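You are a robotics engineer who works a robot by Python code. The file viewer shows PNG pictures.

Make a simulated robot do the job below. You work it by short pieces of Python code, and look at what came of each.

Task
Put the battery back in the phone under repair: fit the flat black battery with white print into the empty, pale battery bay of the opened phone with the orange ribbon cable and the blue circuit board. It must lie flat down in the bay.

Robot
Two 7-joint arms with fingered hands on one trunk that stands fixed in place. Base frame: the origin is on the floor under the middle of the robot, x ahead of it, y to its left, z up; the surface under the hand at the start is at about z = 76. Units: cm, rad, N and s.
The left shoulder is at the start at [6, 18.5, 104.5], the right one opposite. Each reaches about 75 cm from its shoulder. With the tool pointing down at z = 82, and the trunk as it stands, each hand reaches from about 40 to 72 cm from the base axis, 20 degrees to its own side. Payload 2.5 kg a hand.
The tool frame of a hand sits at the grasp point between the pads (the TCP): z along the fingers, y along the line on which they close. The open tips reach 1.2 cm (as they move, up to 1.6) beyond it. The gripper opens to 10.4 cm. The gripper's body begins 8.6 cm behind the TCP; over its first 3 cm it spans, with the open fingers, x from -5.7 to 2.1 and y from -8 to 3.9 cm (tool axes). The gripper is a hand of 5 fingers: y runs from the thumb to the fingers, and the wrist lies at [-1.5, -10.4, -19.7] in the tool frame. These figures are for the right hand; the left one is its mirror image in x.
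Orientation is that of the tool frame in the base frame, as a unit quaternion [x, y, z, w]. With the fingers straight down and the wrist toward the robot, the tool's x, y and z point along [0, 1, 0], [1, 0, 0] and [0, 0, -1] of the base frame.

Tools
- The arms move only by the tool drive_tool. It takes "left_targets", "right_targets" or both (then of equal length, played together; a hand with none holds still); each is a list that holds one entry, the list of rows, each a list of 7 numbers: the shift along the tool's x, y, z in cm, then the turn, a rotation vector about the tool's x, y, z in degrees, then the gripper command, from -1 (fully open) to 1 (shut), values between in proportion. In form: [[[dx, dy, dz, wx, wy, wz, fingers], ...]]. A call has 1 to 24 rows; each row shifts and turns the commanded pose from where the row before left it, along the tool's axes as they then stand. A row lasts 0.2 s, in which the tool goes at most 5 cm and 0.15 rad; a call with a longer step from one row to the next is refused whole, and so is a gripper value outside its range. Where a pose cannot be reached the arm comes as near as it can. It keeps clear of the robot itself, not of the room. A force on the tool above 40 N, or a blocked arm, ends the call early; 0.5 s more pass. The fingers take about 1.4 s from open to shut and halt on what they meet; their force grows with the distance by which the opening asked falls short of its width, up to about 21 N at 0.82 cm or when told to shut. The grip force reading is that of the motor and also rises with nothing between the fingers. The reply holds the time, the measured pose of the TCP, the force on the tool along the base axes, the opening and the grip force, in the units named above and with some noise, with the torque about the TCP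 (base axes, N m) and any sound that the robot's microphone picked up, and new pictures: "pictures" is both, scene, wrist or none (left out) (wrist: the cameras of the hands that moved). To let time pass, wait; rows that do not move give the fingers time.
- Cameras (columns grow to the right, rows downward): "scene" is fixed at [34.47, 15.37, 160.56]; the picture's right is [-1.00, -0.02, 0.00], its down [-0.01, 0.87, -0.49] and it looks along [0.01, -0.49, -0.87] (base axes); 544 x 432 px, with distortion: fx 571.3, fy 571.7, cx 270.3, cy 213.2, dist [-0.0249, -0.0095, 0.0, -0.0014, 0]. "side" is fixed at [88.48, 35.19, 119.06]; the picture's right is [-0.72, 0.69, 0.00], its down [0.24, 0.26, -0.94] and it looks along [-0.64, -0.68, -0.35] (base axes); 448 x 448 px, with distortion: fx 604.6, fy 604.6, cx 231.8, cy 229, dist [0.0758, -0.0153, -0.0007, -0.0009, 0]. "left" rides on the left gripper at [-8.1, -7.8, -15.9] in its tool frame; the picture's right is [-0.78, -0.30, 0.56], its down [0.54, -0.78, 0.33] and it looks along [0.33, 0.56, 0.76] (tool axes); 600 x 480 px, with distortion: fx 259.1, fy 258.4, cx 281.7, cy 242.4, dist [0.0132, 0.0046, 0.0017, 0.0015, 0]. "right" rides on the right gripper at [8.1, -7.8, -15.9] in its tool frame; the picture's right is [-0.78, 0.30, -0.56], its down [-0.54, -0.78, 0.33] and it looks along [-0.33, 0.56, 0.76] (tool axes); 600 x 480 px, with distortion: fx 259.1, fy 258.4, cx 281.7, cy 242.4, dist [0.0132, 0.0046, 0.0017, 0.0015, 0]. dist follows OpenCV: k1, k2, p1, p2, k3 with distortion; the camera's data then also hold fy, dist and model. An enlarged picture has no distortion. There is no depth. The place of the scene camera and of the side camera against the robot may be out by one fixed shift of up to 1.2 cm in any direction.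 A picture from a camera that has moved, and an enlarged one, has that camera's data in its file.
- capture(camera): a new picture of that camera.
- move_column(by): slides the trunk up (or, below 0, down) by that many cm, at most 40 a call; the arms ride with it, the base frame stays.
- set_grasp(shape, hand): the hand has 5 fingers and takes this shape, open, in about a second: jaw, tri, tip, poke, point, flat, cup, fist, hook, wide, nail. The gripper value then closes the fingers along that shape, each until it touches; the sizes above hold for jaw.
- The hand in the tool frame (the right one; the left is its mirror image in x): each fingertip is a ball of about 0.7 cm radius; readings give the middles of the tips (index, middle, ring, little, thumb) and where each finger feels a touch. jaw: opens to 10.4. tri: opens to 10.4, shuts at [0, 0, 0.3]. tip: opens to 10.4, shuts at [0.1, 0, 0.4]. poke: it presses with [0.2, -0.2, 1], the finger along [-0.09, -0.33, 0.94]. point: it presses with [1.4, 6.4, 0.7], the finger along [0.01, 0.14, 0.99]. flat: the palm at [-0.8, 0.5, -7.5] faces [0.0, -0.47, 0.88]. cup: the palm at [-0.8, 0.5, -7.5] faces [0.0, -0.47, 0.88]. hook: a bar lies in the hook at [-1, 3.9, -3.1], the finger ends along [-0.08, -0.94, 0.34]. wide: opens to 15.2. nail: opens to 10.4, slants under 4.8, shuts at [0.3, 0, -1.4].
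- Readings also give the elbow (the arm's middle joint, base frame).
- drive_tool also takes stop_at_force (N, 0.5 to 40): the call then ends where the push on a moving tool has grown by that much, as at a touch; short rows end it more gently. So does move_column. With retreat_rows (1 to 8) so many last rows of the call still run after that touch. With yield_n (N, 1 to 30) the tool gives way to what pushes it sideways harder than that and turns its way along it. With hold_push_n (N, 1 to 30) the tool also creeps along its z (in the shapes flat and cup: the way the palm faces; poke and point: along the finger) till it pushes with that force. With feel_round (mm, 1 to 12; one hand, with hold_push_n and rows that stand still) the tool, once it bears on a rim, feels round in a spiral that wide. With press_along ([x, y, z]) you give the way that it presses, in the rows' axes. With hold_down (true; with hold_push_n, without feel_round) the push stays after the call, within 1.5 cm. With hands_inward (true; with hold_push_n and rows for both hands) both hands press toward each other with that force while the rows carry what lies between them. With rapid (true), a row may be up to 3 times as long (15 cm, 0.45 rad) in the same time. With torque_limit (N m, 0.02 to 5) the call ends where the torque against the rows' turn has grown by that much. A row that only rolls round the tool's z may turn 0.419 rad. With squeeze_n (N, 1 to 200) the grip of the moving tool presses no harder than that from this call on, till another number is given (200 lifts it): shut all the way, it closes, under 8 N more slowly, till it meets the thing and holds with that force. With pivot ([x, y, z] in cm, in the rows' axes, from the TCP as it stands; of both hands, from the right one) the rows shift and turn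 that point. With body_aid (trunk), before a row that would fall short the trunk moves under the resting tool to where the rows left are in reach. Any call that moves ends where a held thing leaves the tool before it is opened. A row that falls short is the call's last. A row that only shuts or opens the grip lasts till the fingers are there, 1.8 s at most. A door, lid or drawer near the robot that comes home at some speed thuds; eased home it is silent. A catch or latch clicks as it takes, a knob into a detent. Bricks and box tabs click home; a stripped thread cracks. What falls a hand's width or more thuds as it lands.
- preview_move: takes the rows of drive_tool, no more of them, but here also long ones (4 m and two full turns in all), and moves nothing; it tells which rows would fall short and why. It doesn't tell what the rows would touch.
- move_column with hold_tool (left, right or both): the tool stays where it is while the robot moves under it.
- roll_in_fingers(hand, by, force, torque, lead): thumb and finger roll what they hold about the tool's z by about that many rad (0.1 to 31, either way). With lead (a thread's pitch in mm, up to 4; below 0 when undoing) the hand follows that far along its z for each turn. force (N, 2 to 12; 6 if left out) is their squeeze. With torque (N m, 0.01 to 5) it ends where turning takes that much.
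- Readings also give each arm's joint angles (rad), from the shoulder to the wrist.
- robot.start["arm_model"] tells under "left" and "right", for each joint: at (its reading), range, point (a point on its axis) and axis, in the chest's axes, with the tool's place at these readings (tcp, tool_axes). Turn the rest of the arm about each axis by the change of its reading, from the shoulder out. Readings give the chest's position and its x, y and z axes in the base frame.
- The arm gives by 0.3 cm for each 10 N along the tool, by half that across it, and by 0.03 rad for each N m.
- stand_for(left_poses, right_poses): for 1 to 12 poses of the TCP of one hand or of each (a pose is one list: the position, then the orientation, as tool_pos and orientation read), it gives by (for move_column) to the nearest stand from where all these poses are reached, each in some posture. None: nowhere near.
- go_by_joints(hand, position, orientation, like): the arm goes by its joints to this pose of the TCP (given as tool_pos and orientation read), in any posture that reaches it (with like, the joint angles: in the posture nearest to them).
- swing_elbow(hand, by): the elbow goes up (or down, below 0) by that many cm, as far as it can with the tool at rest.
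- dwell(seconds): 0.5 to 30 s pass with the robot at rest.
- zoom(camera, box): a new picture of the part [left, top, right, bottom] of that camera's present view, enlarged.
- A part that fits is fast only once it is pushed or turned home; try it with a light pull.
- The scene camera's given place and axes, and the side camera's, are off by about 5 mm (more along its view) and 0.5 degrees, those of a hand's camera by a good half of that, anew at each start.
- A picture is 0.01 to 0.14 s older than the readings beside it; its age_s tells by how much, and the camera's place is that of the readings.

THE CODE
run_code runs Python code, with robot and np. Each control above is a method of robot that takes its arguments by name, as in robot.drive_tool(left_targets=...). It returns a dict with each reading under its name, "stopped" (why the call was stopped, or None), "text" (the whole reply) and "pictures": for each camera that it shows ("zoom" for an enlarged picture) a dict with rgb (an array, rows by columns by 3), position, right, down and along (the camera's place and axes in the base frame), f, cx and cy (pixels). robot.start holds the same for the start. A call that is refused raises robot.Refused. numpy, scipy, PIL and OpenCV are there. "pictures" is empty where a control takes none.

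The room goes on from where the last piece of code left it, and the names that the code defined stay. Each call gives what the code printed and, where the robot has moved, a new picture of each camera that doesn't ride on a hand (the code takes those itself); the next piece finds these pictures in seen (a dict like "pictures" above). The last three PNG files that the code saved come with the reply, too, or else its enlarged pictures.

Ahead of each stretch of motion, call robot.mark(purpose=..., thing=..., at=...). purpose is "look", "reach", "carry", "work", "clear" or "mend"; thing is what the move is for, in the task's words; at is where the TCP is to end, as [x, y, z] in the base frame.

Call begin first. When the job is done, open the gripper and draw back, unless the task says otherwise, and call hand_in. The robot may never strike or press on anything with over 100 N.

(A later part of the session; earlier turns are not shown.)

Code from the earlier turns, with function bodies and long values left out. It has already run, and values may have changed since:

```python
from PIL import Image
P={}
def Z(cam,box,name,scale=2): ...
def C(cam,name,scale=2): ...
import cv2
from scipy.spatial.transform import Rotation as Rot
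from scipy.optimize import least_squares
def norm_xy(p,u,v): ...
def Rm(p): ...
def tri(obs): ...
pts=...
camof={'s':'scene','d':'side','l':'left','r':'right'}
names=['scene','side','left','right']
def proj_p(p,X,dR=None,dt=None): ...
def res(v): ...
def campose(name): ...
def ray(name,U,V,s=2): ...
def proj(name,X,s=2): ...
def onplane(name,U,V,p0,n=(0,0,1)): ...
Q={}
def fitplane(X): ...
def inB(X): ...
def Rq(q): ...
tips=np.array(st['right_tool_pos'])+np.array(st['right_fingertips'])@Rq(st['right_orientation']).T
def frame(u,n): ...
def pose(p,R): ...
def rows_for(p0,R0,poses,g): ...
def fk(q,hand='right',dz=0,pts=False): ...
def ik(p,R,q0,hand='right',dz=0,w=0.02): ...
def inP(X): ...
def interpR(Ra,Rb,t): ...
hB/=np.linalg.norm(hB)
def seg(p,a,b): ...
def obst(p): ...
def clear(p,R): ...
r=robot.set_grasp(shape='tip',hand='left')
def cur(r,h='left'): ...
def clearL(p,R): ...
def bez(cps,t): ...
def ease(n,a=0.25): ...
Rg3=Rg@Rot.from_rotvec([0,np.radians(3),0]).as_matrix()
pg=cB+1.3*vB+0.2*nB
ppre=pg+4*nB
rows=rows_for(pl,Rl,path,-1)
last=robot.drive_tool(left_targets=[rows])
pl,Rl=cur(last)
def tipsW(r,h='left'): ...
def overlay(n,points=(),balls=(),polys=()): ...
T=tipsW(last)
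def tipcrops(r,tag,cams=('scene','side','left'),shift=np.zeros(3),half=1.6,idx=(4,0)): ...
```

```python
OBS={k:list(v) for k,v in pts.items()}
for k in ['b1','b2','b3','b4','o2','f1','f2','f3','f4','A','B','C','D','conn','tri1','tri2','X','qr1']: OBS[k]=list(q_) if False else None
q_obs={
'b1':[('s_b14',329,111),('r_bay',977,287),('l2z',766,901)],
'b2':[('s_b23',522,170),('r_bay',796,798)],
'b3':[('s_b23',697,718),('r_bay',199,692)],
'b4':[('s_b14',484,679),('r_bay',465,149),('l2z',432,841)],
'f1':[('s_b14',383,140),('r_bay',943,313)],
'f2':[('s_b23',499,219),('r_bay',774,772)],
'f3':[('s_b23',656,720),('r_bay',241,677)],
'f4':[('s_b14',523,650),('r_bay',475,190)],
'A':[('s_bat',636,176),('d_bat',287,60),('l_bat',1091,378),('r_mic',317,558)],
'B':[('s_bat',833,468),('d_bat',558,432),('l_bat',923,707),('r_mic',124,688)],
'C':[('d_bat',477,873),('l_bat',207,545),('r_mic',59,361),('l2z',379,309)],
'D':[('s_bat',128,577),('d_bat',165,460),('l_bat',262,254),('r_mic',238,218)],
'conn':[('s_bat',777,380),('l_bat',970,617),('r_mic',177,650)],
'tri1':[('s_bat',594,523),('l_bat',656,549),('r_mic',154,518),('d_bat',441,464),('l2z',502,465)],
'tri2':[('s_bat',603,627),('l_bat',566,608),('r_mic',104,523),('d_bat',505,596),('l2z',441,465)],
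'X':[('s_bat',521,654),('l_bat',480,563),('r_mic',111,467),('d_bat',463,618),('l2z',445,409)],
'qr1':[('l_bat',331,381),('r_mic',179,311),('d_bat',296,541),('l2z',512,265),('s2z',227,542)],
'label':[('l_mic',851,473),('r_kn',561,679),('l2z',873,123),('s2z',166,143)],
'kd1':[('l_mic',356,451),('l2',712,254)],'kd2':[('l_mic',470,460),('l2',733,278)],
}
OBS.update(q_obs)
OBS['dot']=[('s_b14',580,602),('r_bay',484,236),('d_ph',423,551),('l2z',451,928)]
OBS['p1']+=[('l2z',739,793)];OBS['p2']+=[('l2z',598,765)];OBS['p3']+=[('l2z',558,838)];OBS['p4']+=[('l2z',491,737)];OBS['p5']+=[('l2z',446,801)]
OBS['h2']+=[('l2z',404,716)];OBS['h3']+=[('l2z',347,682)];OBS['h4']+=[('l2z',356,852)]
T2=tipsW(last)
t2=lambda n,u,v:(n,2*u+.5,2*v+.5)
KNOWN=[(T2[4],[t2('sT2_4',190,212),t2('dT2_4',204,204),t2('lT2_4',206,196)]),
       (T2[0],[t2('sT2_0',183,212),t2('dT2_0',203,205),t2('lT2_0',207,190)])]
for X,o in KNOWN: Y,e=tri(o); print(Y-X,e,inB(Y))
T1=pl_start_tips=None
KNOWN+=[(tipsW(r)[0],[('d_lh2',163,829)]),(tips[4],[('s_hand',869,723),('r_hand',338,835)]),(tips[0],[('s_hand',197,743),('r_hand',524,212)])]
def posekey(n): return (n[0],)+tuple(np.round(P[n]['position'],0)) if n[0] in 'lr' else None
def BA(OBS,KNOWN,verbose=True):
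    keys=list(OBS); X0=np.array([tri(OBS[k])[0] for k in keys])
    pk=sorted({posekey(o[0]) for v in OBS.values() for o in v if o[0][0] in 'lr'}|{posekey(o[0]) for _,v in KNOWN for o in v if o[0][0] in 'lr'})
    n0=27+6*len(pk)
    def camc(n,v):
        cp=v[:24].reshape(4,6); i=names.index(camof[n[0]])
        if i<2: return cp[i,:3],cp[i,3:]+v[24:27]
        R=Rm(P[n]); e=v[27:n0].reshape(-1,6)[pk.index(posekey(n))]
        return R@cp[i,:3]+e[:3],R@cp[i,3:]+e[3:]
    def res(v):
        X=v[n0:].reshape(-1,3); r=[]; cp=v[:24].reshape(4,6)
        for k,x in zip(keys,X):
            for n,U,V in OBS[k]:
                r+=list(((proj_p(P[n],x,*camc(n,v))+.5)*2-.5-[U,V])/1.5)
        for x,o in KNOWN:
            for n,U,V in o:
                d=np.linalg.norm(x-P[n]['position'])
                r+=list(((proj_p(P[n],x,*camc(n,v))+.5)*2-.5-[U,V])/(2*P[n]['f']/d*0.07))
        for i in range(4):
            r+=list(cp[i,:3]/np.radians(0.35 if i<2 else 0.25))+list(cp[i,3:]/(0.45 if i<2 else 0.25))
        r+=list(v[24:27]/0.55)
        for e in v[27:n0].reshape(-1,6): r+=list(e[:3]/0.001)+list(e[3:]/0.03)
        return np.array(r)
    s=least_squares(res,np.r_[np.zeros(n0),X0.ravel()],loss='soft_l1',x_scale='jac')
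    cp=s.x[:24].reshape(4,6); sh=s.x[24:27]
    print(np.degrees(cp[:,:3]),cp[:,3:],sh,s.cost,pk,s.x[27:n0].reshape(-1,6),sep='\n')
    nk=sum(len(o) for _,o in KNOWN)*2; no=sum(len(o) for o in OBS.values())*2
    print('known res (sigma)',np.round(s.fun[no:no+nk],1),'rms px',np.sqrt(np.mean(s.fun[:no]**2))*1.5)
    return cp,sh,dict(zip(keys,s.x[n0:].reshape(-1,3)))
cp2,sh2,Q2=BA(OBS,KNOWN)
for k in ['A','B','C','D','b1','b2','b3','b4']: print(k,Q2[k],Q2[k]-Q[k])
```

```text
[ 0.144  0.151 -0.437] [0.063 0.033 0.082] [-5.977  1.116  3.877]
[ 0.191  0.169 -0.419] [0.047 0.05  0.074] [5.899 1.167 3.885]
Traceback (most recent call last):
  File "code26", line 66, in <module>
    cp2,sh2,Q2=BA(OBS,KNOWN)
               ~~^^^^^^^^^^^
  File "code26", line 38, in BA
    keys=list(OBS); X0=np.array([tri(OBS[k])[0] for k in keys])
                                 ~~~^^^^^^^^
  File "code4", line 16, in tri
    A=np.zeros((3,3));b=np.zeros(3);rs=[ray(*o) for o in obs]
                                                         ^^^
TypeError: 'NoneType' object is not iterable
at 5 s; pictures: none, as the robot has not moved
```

```python
OBS={k:v for k,v in OBS.items() if v}
cp2,sh2,Q2=BA(OBS,KNOWN)
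for k in ['A','B','C','D','b1','b2','b3','b4']: print(k,Q2[k],Q2[k]-Q[k])
```

```text
[[ 0.17   0.458 -0.393]
 [-0.325  0.058  0.044]
 [-0.215 -0.024 -0.191]
 [ 0.01   0.135 -0.021]]
[[-0.162 -0.25  -0.221]
 [-0.126 -0.005  0.094]
 [ 0.197 -0.185 -0.157]
 [-0.022 -0.033 -0.123]]
[-0.61  -0.419 -0.167]
39.51364840751884
[('l', np.float64(38.0), np.float64(-9.0), np.float64(98.0)), ('l', np.float64(45.0), np.float64(-2.0), np.float64(117.0)), ('r', np.float64(28.0), np.float64(-28.0), np.float64(117.0))]
[[-0.    -0.     0.     0.003  0.008  0.006]
 [ 0.     0.    -0.    -0.007 -0.001 -0.006]
 [-0.    -0.    -0.    -0.001  0.001  0.001]]
known res (sigma) [ 0.3 -0.7 -0.3 -1.  -0.1  0.5 -0.4  0.4 -0.3 -0.8 -0.4 -0.3  0.6  1.  -0.1  0.2  0.1  1.6 -1.2  1.  -0.3 -0.3] rms px 0.8406703839834938
A [ 49.663 -15.55   81.662] [-0.188 -0.165  0.346]
B [ 47.506 -13.213  76.594] [-0.173 -0.192  0.396]
C [53.505 -7.624 76.518] [-0.219 -0.218  0.359]
D [55.691 -9.937 81.678] [-0.223 -0.199  0.344]
b1 [ 45.853 -19.805  77.43 ] [-0.155 -0.125  0.421]
b2 [ 37.626 -22.545  77.633] [-0.095 -0.105  0.432]
b3 [ 35.575 -16.366  77.34 ] [-0.073 -0.163  0.428]
b4 [ 43.809 -13.62   77.019] [-0.146 -0.189  0.414]
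at 5 s; pictures: none, as the robot has not moved
```

```python
CORR={'scene':(cp2[0,:3],cp2[0,3:]+sh2),'side':(cp2[1,:3],cp2[1,3:]+sh2)}
HC={'left':(cp2[2,:3],cp2[2,3:]),'right':(cp2[3,:3],cp2[3,3:])}
Qold=dict(Q); Q.update(Q2)
for k in ['knobface','clamp','bottle_tip','lens_top','base_mark']: Q[k]=Qold[k]+(Q2['A']-Qold['A'])
colxy=Q['label']-2.6*hB
_,nB,e=fitplane([Q[k] for k in ['A','B','C','D','tri1','tri2','X','qr1']])
uB=(Q['C']-Q['B'])+(Q['D']-Q['A']); uB-=nB*(uB@nB); uB/=np.linalg.norm(uB)
vB=np.cross(uB,nB); cB=np.mean([Q[k] for k in 'ABCD'],0)
cP,nP,_=fitplane([Q[k] for k in ['b1','b2','b3','b4']])
nP=fitplane([Q[k] for k in ['f1','f2','f3','f4','dot','arrow']])[1]*0.5+nP*0.5; nP/=np.linalg.norm(nP)
uP=(Q['b1']-Q['b2'])+(Q['b4']-Q['b3']); uP-=nP*(uP@nP); uP/=np.linalg.norm(uP); vP=np.cross(uP,nP)
print(cB,uB,vB,nB,e); print(cP,uP,vP,nP)
for X,o in KNOWN[:2]: Y,e=tri(o); print(Y-X,e,inB(Y),inB(X))
Rg=frame(uB,nB); Rg3=Rg@Rot.from_rotvec([0,np.radians(3),0]).as_matrix()
pl,Rl=cur(last)
tm=(np.array(last['left_fingertips'][0])+last['left_fingertips'][4])/2
pg=cB+1.25*vB+0.0*nB-Rg3@tm; print(tm,pg,inB(pg))
ts=ease(6,0.3)
path=[(pl+t*(pg-pl),interpR(Rl,Rg3,t)) for t in ts]
rows=rows_for(pl,Rl,path,[-0.92,-0.83,-0.83,-0.83,-0.83,-0.83])
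robot.mark(purpose='reach',thing='the flat black battery with white print',at=[float(a) for a in pg])
last=robot.drive_tool(left_targets=[rows],stop_at_force=5); print(last['text'])
print([inB(t) for t in tipsW(last)[[0,4]]])
tipcrops(last,'T3')
Z('left',[220,205,420,405],'l3z')
```

```text
[ 51.591 -11.581  79.113] [ 0.731  0.683 -0.003] [ 0.363 -0.385  0.849] [-0.578  0.621  0.529] [-0.024 -0.007 -0.046 -0.016  0.02   0.014  0.013  0.047]
[ 40.716 -18.084  77.356] [ 0.948  0.316 -0.032] [ 0.317 -0.947  0.055] [0.013 0.062 0.998]
[ 0.022  0.024 -0.042] [0.019 0.022 0.04 ] [-5.88   1.135  3.886] [-5.913  1.172  3.905]
[-0.007 -0.023 -0.046] [0.011 0.038 0.036] [5.896 1.193 3.895] [5.917 1.226 3.929]
[-0.02  -0.075  0.215] [ 51.972 -11.874  80.28 ] [0.075 1.241 0.216]
t: 7.2
left_tool_pos: [51.98, -11.76, 80.29]
left_orientation: [0.35, 0.814, -0.188, 0.424]
left_force: [-0.2, -0.9, 0.1]
left_moment: [0.0, 0.0, 0.02]
left_width: 9.58
left_finger_force: 0.1
left_shape: tip
left_fingertips: [[0.02, 5.36, 0.41], [0.88, -0.28, -4.66], [2.46, -0.69, -5.57], [3.72, -0.79, -6.23], [0.07, -5.59, 0.31]]
left_joint angles: [0.815, 0.059, -1.276, 1.635, -0.229, -1.431, 2.431]
left_elbow: [26.08, 18.33, 86.49]
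right_tool_pos: [36.03, -36.54, 101.16]
right_orientation: [0.707, 0.707, 0.0, -0.001]
right_force: [0.1, 0.3, 0.7]
right_moment: [-0.01, -0.01, 0.0]
right_width: 10.36
right_finger_force: 0.0
right_shape: jaw
right_fingertips: [[0.61, 5.77, 0.28], [-1.1, 5.93, 0.42], [-2.73, 5.86, 0.08], [-4.22, 5.67, -1.83], [-0.04, -5.95, 0.23]]
right_joint angles: [0.086, 1.503, 0.665, 1.997, 1.56, -1.688, 0.386]
right_elbow: [7.72, -45.45, 104.03]
left joints allow a turn about the tool's z of: [3.665, -1.047]
trunk travel left (down, up): [-60.0, 25.0]
chest position: [0.35, -0.22, 104.62]
chest axes: [[1.0, 0.0, -0.0029], [0.0, 1.0, 0.0023], [0.0029, -0.0023, 1.0]]
[array([ 5.518,  1.132, -0.13 ]), array([-5.432,  1.162, -0.011])]
l3z {'position': array([ 40.49, -11.01,  96.1 ]), 'right': array([ 0.404, -0.856,  0.323]), 'down': array([-0.592, -0.514, -0.621]), 'along': array([ 0.697,  0.059, -0.714]), 'f': 623.0, 'cx': 208.9, 'cy': 90.2, 'age_s': 0.04, 'rgb': (479, 600, 3)}
at 7 s; pictures: scene, side, tipsT3.png, l3z.png
```

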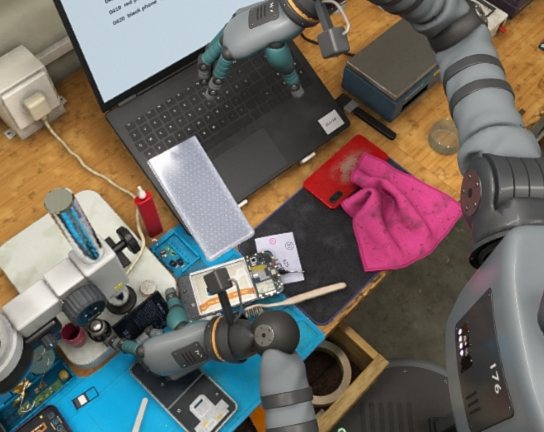

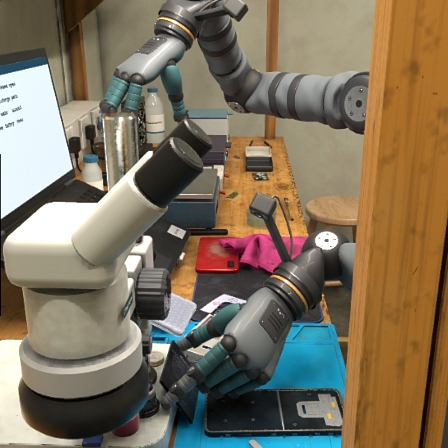

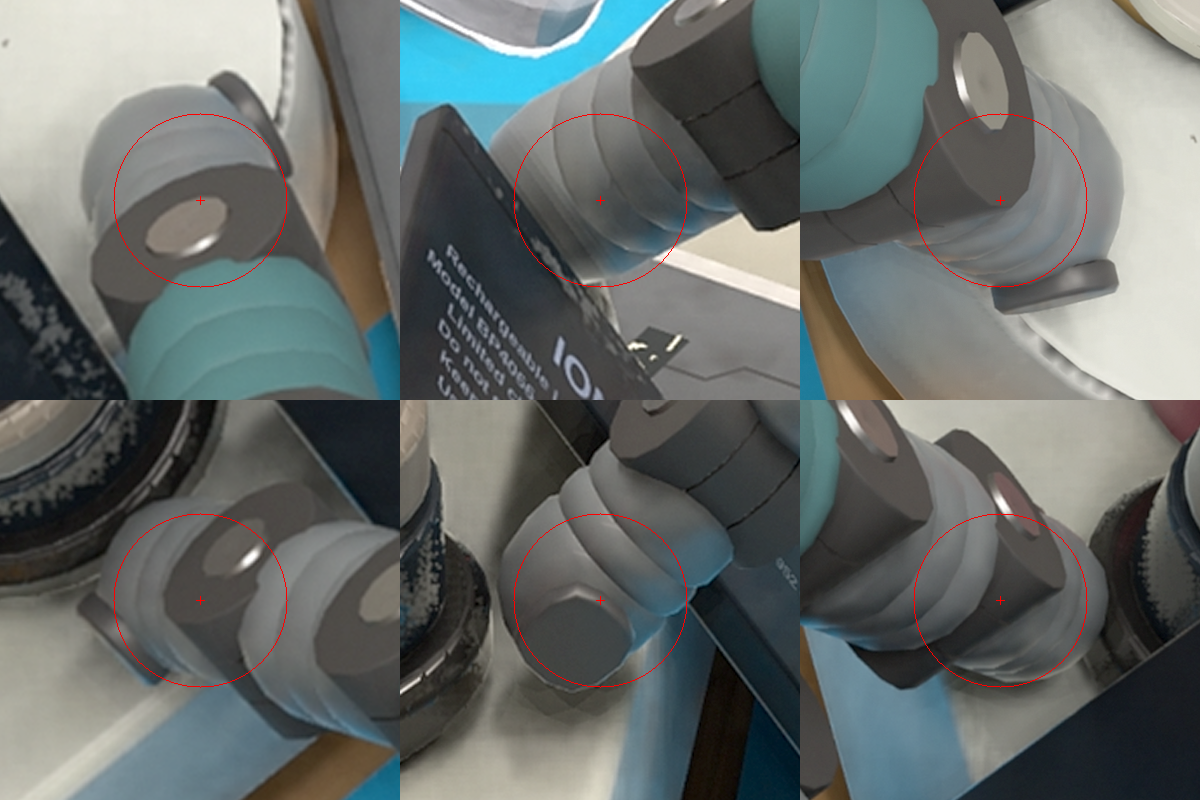

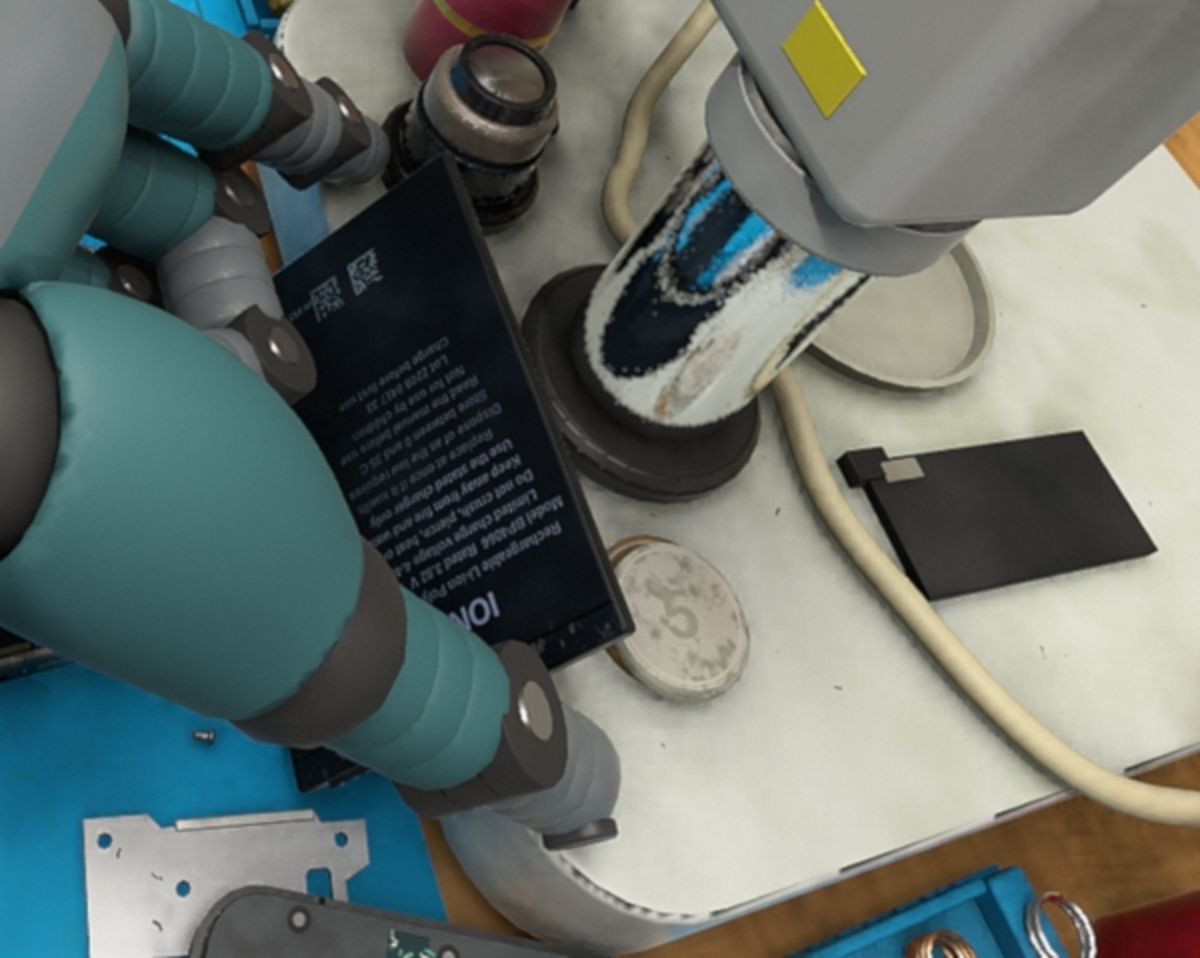

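```python
for o in ([t2('sT3_4',175,179),t2('dT3_4',183,180),t2('lT3_4',230,183)],[t2('sT3_0',188,186),t2('dT3_0',187,187),t2('lT3_0',219,192)]):
    Y,e=tri(o); print(Y,e,inB(Y))
for k in range(4):
    rr=robot.capture(camera='left'); print({a:rr[a] for a in rr if a.startswith('left_tool') or a=='left_fingertips' or a=='t'}, rr['pictures']['left']['position'])
```

```text
[ 48.195 -15.826  80.334] [0.027 0.039 0.031] [-5.383  1.439 -0.026]
[56.18  -8.415 80.106] [0.013 0.01  0.016] [ 5.512  1.289 -0.162]
{} [ 40.49 -11.01  96.1 ]
{} [ 40.49 -11.01  96.1 ]
{} [ 40.49 -11.01  96.1 ]
{} [ 40.49 -11.01  96.1 ]
at 7 s; pictures: none, as the robot has not moved
```

```python
robot.mark(purpose='reach',thing='the flat black battery with white print',at=[float(a) for a in pg])
last=robot.drive_tool(left_targets=[[[0,0,0,0,0,0,1]]],squeeze_n=8); print(last['text'])
print([inB(t) for t in tipsW(last)[[0,4]]])
tipcrops(last,'T4')
Z('left',[220,205,420,405],'l4z')
Z('side',[150,305,270,425],'d4z')
overlay('l4z',[Q[k] for k in ['A','B','C','D','qr1']]);overlay('d4z',[Q[k] for k in ['A','B','C','D','qr1']])
```

```text
t: 8.1
left_tool_pos: [51.98, -11.73, 80.26]
left_orientation: [0.35, 0.814, -0.188, 0.424]
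left_force: [-0.1, 0.8, -0.3]
left_mean force: [-0.19, -0.23, -0.24]
left_moment: [0.0, 0.0, -0.02]
left_width: 8.95
left_finger_force: 8.1
left_shape: tip
left_fingertips: [[0.02, 4.73, 0.49], [0.92, -0.29, -4.94], [2.51, -0.69, -5.73], [3.63, -0.74, -6.3], [0.05, -4.57, 0.39]]
left_touch: [[-0.04, 4.32, 0.16], -, -, -, [0.04, -3.98, 0.22]]
left_joint angles: [0.815, 0.059, -1.276, 1.635, -0.229, -1.431, 2.431]
left_elbow: [26.08, 18.33, 86.49]
right_tool_pos: [36.03, -36.55, 101.16]
right_orientation: [0.707, 0.707, 0.0, -0.001]
right_force: [-0.6, -0.6, 0.2]
right_mean force: [-0.01, -0.26, 0.06]
right_moment: [0.02, 0.03, 0.02]
right_width: 10.36
right_finger_force: 0.1
right_shape: jaw
right_fingertips: [[0.61, 5.77, 0.28], [-1.1, 5.93, 0.42], [-2.73, 5.86, 0.08], [-4.22, 5.67, -1.83], [-0.04, -5.95, 0.23]]
right_joint angles: [0.086, 1.503, 0.665, 1.997, 1.56, -1.688, 0.386]
right_elbow: [7.72, -45.45, 104.03]
left joints allow a turn about the tool's z of: [3.665, -1.047]
trunk travel left (down, up): [-60.0, 25.0]
chest position: [0.35, -0.23, 104.62]
chest axes: [[1.0, 0.0, -0.0029], [0.0, 1.0, 0.0024], [0.0029, -0.0024, 1.0]]
[array([ 4.908,  1.096, -0.206]), array([-4.392,  1.134, -0.091])]
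l4z {'position': array([ 40.49, -10.99,  96.08]), 'right': array([ 0.405, -0.856,  0.323]), 'down': array([-0.592, -0.514, -0.621]), 'along': array([ 0.697,  0.06 , -0.715]), 'f': 623.0, 'cx': 208.9, 'cy': 90.2, 'age_s': 0.043, 'rgb': (479, 600, 3)}
d4z {'position': array([ 88.48,  35.19, 119.06]), 'right': array([-0.725,  0.689,  0.   ]), 'down': array([ 0.243,  0.255, -0.936]), 'along': array([-0.645, -0.678, -0.352]), 'f': 2262.0, 'cx': 305.1, 'cy': -282.0, 'age_s': 0.043, 'rgb': (448, 448, 3)}
at 8 s; pictures: scene, side, tipsT4.png, l4z.png, d4z.png
```

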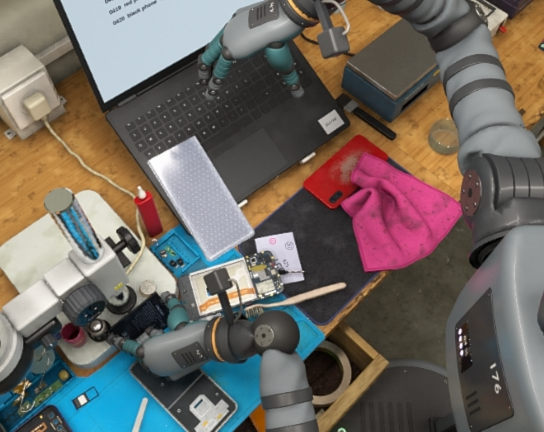

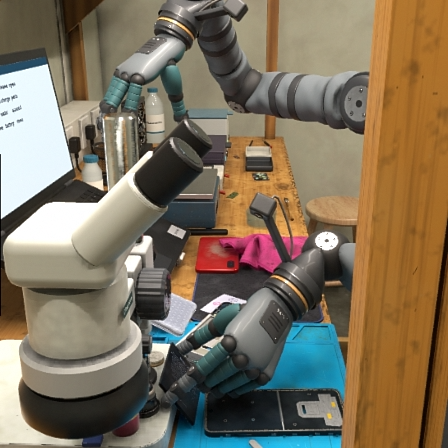

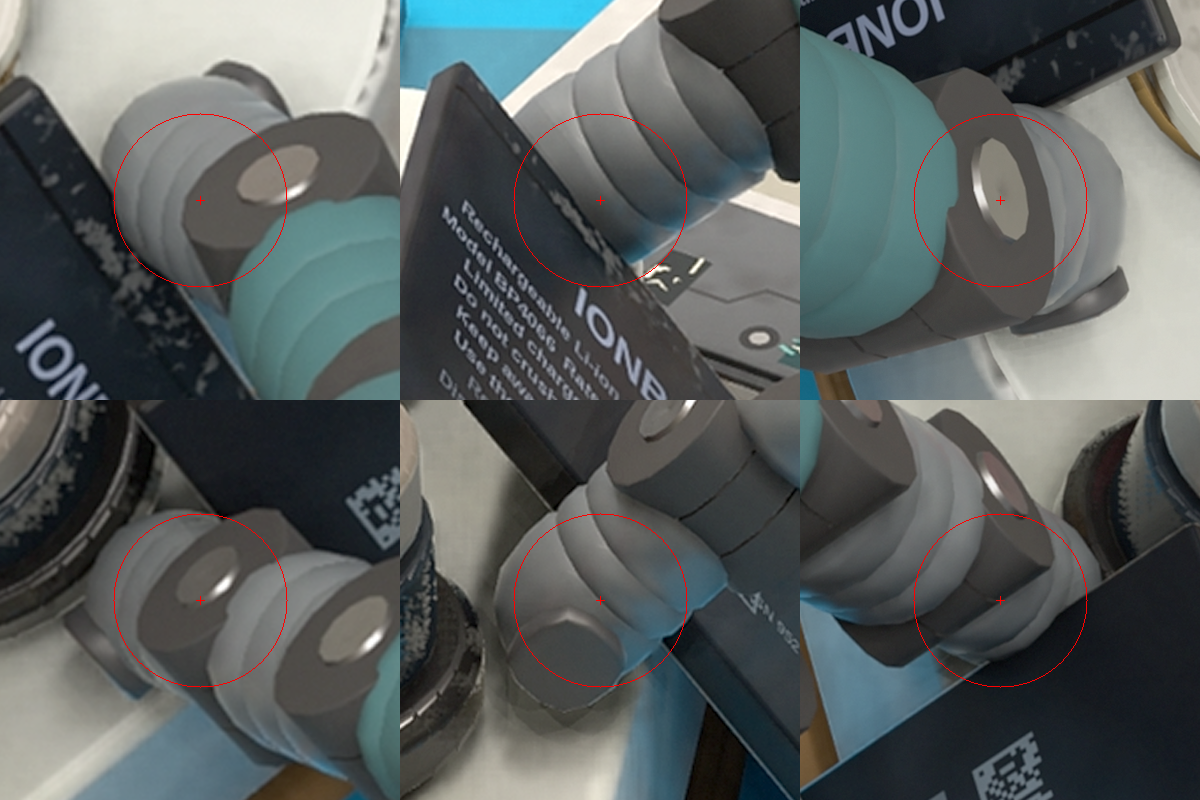

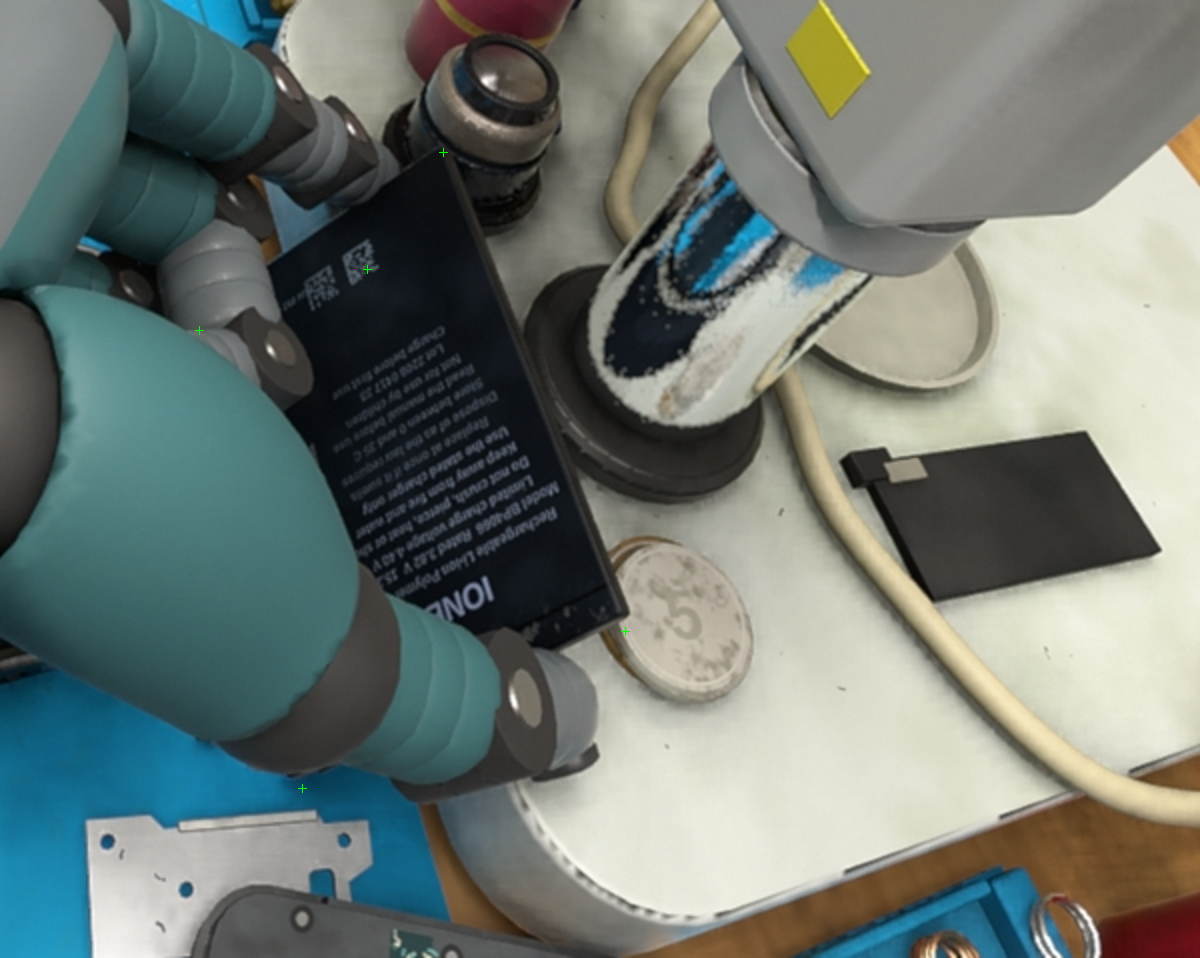

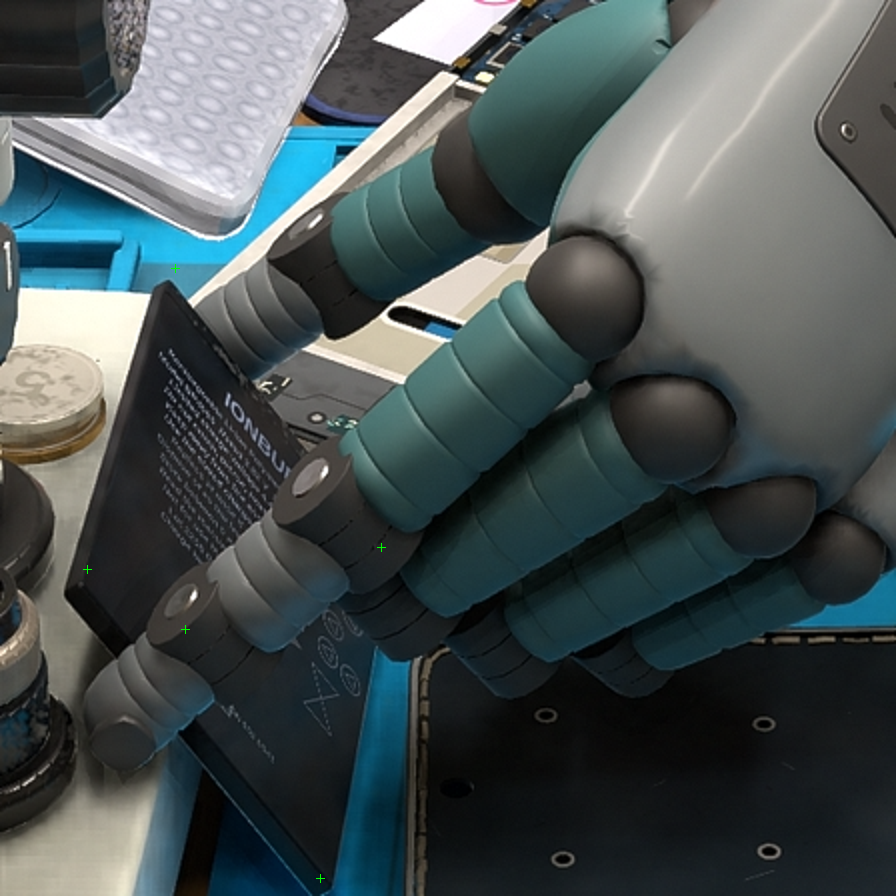

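```python
pl,Rl=cur(last)
# first guess of battery in tool frame
RB=np.array([uB,vB,nB]).T   # left-handed (u,v,n) is fine as a coordinate frame
cB_t=Rl.T@(cB+0.2*uB-0.1*vB-pl); RB_t=Rl.T@RB
def batcorners(p,R,c_t=None,RB_t_=None,th=0.38):
    c_t=cB_t if c_t is None else c_t; M=RB_t if RB_t_ is None else RB_t_
    return np.array([p+R@(c_t+M@np.array([a*4.135,b*3.03,-k*th])) for k in (0,1) for a,b in [(-1,1),(-1,-1),(1,-1),(1,1)]])
th=np.radians(10)
RBdes=np.array([uP,np.cos(th)*vP+np.sin(th)*nP,np.cos(th)*nP-np.sin(th)*vP]).T
Rh=RBdes@np.linalg.inv(RB_t); print(np.linalg.det(Rh),Rh[:,2])
edge=cP-3.05*vP-0.33*nP   # middle of the lower bottom edge on the bay's floor
cdes=edge+3.03*RBdes[:,1]+0.38*RBdes[:,2]
pfin=cdes-Rh@cB_t; print(pfin,inP(pfin))
ph=pfin+4.0*nP
cps=[pl,pl+4.5*nB+[0,0,2.0],np.array([44.5,-13.5,84.0]),ph]
S=ease(18,0.25)
def sm(x): x=np.clip(x,0,1); return x*x*(3-2*x)
path=[(bez(cps,t),interpR(Rl,Rh,np.clip((t-0.12)/0.88,0,1))) for t in S]
for p,R in path:
    b=batcorners(p,R); print(np.round(p,1),np.round(inB(p),1),'low %.1f'%b[:,2].min(),np.round(b[[4,7]],1).tolist(),clearL(p,R))
rows=rows_for(pl,Rl,path,1); A=np.array(rows);print(np.linalg.norm(A[:,:3],axis=1),np.radians(np.linalg.norm(A[:,3:6],axis=1)))
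print(robot.preview_move(left_targets=[rows+rows_for(ph,Rh,[(pfin,Rh)],1)])['text'])
```

```text
0.9999999999999996 [ 0.026 -0.181 -0.983]
[ 41.049 -19.037  78.489] [-0.021  1.07   1.076]
[ 51.9 -11.6  80.4] [0.2 1.2 0.5] low 76.4 [[49.9, -15.5, 81.6], [55.9, -9.9, 81.6]] {'column': 5.0, 'holder': 5.3, 'clamp': 10.0, 'focus': 5.9, 'bottle': 10.9, 'table': 0.9}
[ 51.6 -11.4  80.8] [0.1 1.4 1. ] low 76.8 [[49.7, -15.3, 81.9], [55.7, -9.7, 81.9]] {'column': 5.2, 'holder': 5.2, 'clamp': 10.2, 'focus': 5.7, 'bottle': 11.2, 'table': 1.3}
[ 51.2 -11.2  81.3] [0.  1.6 1.6] low 77.3 [[49.3, -15.1, 82.4], [55.3, -9.4, 82.4]] {'column': 5.4, 'holder': 5.2, 'clamp': 10.0, 'focus': 5.5, 'bottle': 11.6, 'table': 1.8}
[ 50.7 -11.   81.9] [-0.2  1.8  2.4] low 77.9 [[48.7, -14.9, 83.0], [54.8, -9.3, 83.0]] {'column': 5.6, 'holder': 5.0, 'clamp': 9.8, 'focus': 5.3, 'bottle': 12.1, 'table': 2.5}
[ 50.  -10.9  82.5] [-0.7  2.   3.1] low 78.6 [[47.9, -14.8, 83.4], [54.2, -9.4, 83.5]] {'column': 5.6, 'holder': 4.8, 'clamp': 9.8, 'focus': 4.9, 'bottle': 12.7, 'table': 3.5}
[ 49.2 -11.   82.9] [-1.3  2.1  3.7] low 79.1 [[47.0, -14.8, 83.7], [53.5, -9.7, 83.9]] {'column': 5.4, 'holder': 4.6, 'clamp': 10.0, 'focus': 4.6, 'bottle': 13.1, 'table': 4.3}
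[ 48.5 -11.3  83.2] [-2.1  2.2  4.2] low 79.6 [[46.2, -15.1, 83.9], [52.8, -10.2, 84.1]] {'column': 5.2, 'holder': 4.5, 'clamp': 10.1, 'focus': 4.4, 'bottle': 13.5, 'table': 5.0}
[ 47.7 -11.7  83.5] [-2.9  2.3  4.5] low 80.0 [[45.2, -15.5, 84.0], [52.1, -10.8, 84.2]] {'column': 4.9, 'holder': 4.4, 'clamp': 9.5, 'focus': 4.3, 'bottle': 13.8, 'table': 5.2}
[ 46.8 -12.2  83.6] [-3.9  2.3  4.7] low 80.3 [[44.3, -15.9, 84.0], [51.3, -11.5, 84.3]] {'column': 4.6, 'holder': 4.3, 'clamp': 8.7, 'focus': 4.4, 'bottle': 14.1, 'table': 5.3}
[ 46.  -12.9  83.6] [-5.   2.3  4.8] low 80.5 [[43.4, -16.6, 84.0], [50.5, -12.4, 84.2]] {'column': 4.3, 'holder': 4.2, 'clamp': 7.9, 'focus': 4.6, 'bottle': 14.4, 'table': 5.3}
[ 45.2 -13.7  83.6] [-6.1  2.3  4.8] low 80.7 [[42.4, -17.3, 83.8], [49.7, -13.3, 84.0]] {'column': 4.1, 'holder': 4.1, 'clamp': 7.1, 'focus': 5.1, 'bottle': 14.6, 'table': 5.3}
[ 44.3 -14.6  83.5] [-7.4  2.2  4.7] low 80.8 [[41.5, -18.0, 83.6], [48.9, -14.4, 83.8]] {'column': 4.2, 'holder': 3.8, 'clamp': 6.4, 'focus': 5.8, 'bottle': 14.1, 'table': 5.2}
[ 43.5 -15.5  83.3] [-8.6  2.1  4.5] low 80.9 [[40.5, -18.9, 83.4], [48.1, -15.5, 83.4]] {'column': 4.4, 'holder': 3.5, 'clamp': 5.8, 'focus': 6.8, 'bottle': 13.1, 'table': 5.0}
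[ 42.7 -16.5  83.1] [-9.9  2.   4.2] low 80.9 [[39.6, -19.8, 83.1], [47.3, -16.7, 83.1]] {'column': 4.8, 'holder': 3.6, 'clamp': 5.4, 'focus': 7.9, 'bottle': 12.2, 'table': 4.8}
[ 42.  -17.4  82.9] [-11.    2.    3.9] low 80.9 [[38.8, -20.6, 82.8], [46.6, -17.7, 82.7]] {'column': 5.3, 'holder': 4.1, 'clamp': 5.2, 'focus': 9.0, 'bottle': 11.4, 'table': 4.5}
[ 41.5 -18.1  82.7] [-11.8   1.9   3.6] low 80.8 [[38.3, -21.3, 82.6], [46.1, -18.5, 82.4]] {'column': 5.8, 'holder': 4.6, 'clamp': 5.3, 'focus': 9.6, 'bottle': 10.8, 'table': 4.2}
[ 41.2 -18.6  82.5] [-12.4   1.8   3.5] low 80.7 [[37.9, -21.7, 82.4], [45.8, -19.0, 82.2]] {'column': 6.2, 'holder': 5.0, 'clamp': 5.4, 'focus': 10.0, 'bottle': 10.5, 'table': 4.1}
[ 41.1 -18.8  82.5] [-12.6   1.8   3.4] low 80.7 [[37.8, -21.9, 82.4], [45.6, -19.2, 82.1]] {'column': 6.3, 'holder': 5.1, 'clamp': 5.5, 'focus': 10.2, 'bottle': 10.3, 'table': 4.0}
[0.231 0.478 0.683 0.84  0.901 0.872 0.887 0.935 1.001 1.075 1.147 1.214 1.27  1.312 1.154 0.865 0.565 0.261] [0.    0.    0.    0.028 0.072 0.072 0.072 0.072 0.072 0.072 0.072 0.072 0.072 0.072 0.062 0.046 0.03  0.014]
every row is in reach
left fingertips at the last pose, as now bent (base frame): [[45.7, -17.6, 77.7], [40.4, -17.4, 83.0], [39.5, -15.9, 83.6], [39.0, -14.8, 84.0], [36.8, -20.6, 78.1]]
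at 8 s; pictures: scene, side
```

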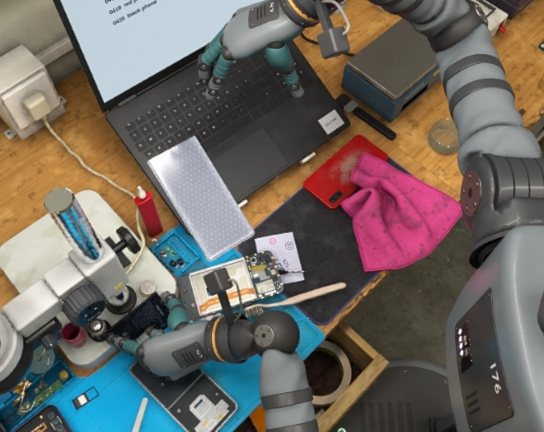

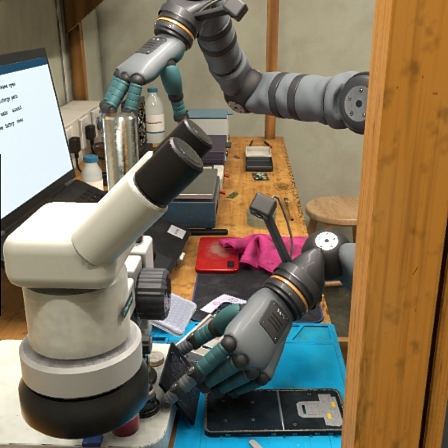

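```python
robot.mark(purpose='carry',thing='the flat black battery with white print',at=[float(a) for a in pfin])
last=robot.drive_tool(left_targets=[rows]); print(last['text'])
pl,Rl=cur(last); print(pl-ph,np.degrees(Rot.from_matrix(Rl@Rh.T).as_rotvec()))
Z('left',[200,215,400,415],'l5z')
Z('side',[165,270,275,380],'d5z')
Z('right',[0,150,150,300],'r5z')
```

```text
t: 12.2
left_tool_pos: [41.02, -18.84, 82.34]
left_orientation: [0.578, 0.811, -0.064, 0.062]
left_force: [-0.1, 0.7, -1.5]
left_moment: [-0.02, 0.03, 0.01]
left_width: 8.29
left_finger_force: 7.6
left_shape: tip
left_fingertips: [[0.02, 4.73, 0.49], [0.85, -0.16, -5.79], [2.48, -0.4, -6.52], [3.72, -0.63, -7.15], [0.2, -4.55, 0.26]]
left_touch: [[0.02, 4.32, 0.35], -, -, -, [0.07, -4.0, 0.33]]
left_joint angles: [1.382, -0.305, -1.506, 1.389, 0.735, -1.754, 1.983]
left_elbow: [30.62, 8.51, 100.04]
right_tool_pos: [36.02, -36.54, 101.15]
right_orientation: [0.707, 0.707, 0.0, -0.001]
right_force: [0.2, 1.0, 0.2]
right_moment: [-0.01, -0.02, 0.0]
right_width: 10.36
right_finger_force: 0.1
right_shape: jaw
right_fingertips: [[0.61, 5.77, 0.28], [-1.1, 5.93, 0.42], [-2.73, 5.86, 0.08], [-4.22, 5.67, -1.83], [-0.04, -5.95, 0.23]]
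right_joint angles: [0.084, 1.494, 0.665, 2.005, 1.553, -1.689, 0.387]
right_elbow: [7.72, -45.45, 104.03]
left joints allow a turn about the tool's z of: [2.793, 0.0]
trunk travel left (down, up): [-60.0, 25.0]
chest position: [0.27, -0.24, 104.86]
chest axes: [[1.0, 0.0, -0.0029], [0.0, 1.0, 0.003], [0.0029, -0.003, 1.0]]
[-0.079 -0.05  -0.141] [ 0.302 -0.044  0.082]
l5z {'position': array([ 35.79, -26.22,  99.72]), 'right': array([-0.016, -0.916, -0.4  ]), 'down': array([-0.898,  0.189, -0.396]), 'along': array([ 0.439,  0.354, -0.826]), 'f': 623.8, 'cx': 256.6, 'cy': 66.1, 'age_s': 0.028, 'rgb': (479, 600, 3)}
d5z {'position': array([ 88.48,  35.19, 119.06]), 'right': array([-0.725,  0.689,  0.   ]), 'down': array([ 0.243,  0.255, -0.936]), 'along': array([-0.645, -0.678, -0.352]), 'f': 2465.7, 'cx': 271.9, 'cy': -166.3, 'age_s': 0.027, 'rgb': (448, 448, 3)}
r5z {'position': array([ 28.03, -28.4 , 117.07]), 'right': array([ 0.296, -0.777,  0.555]), 'down': array([-0.778, -0.534, -0.332]), 'along': array([ 0.555, -0.334, -0.762]), 'f': 827.2, 'cx': 952.2, 'cy': 295.4, 'age_s': 0.045, 'rgb': (479, 600, 3)}
at 12 s; pictures: scene, side, l5z.png, d5z.png, r5z.png
```

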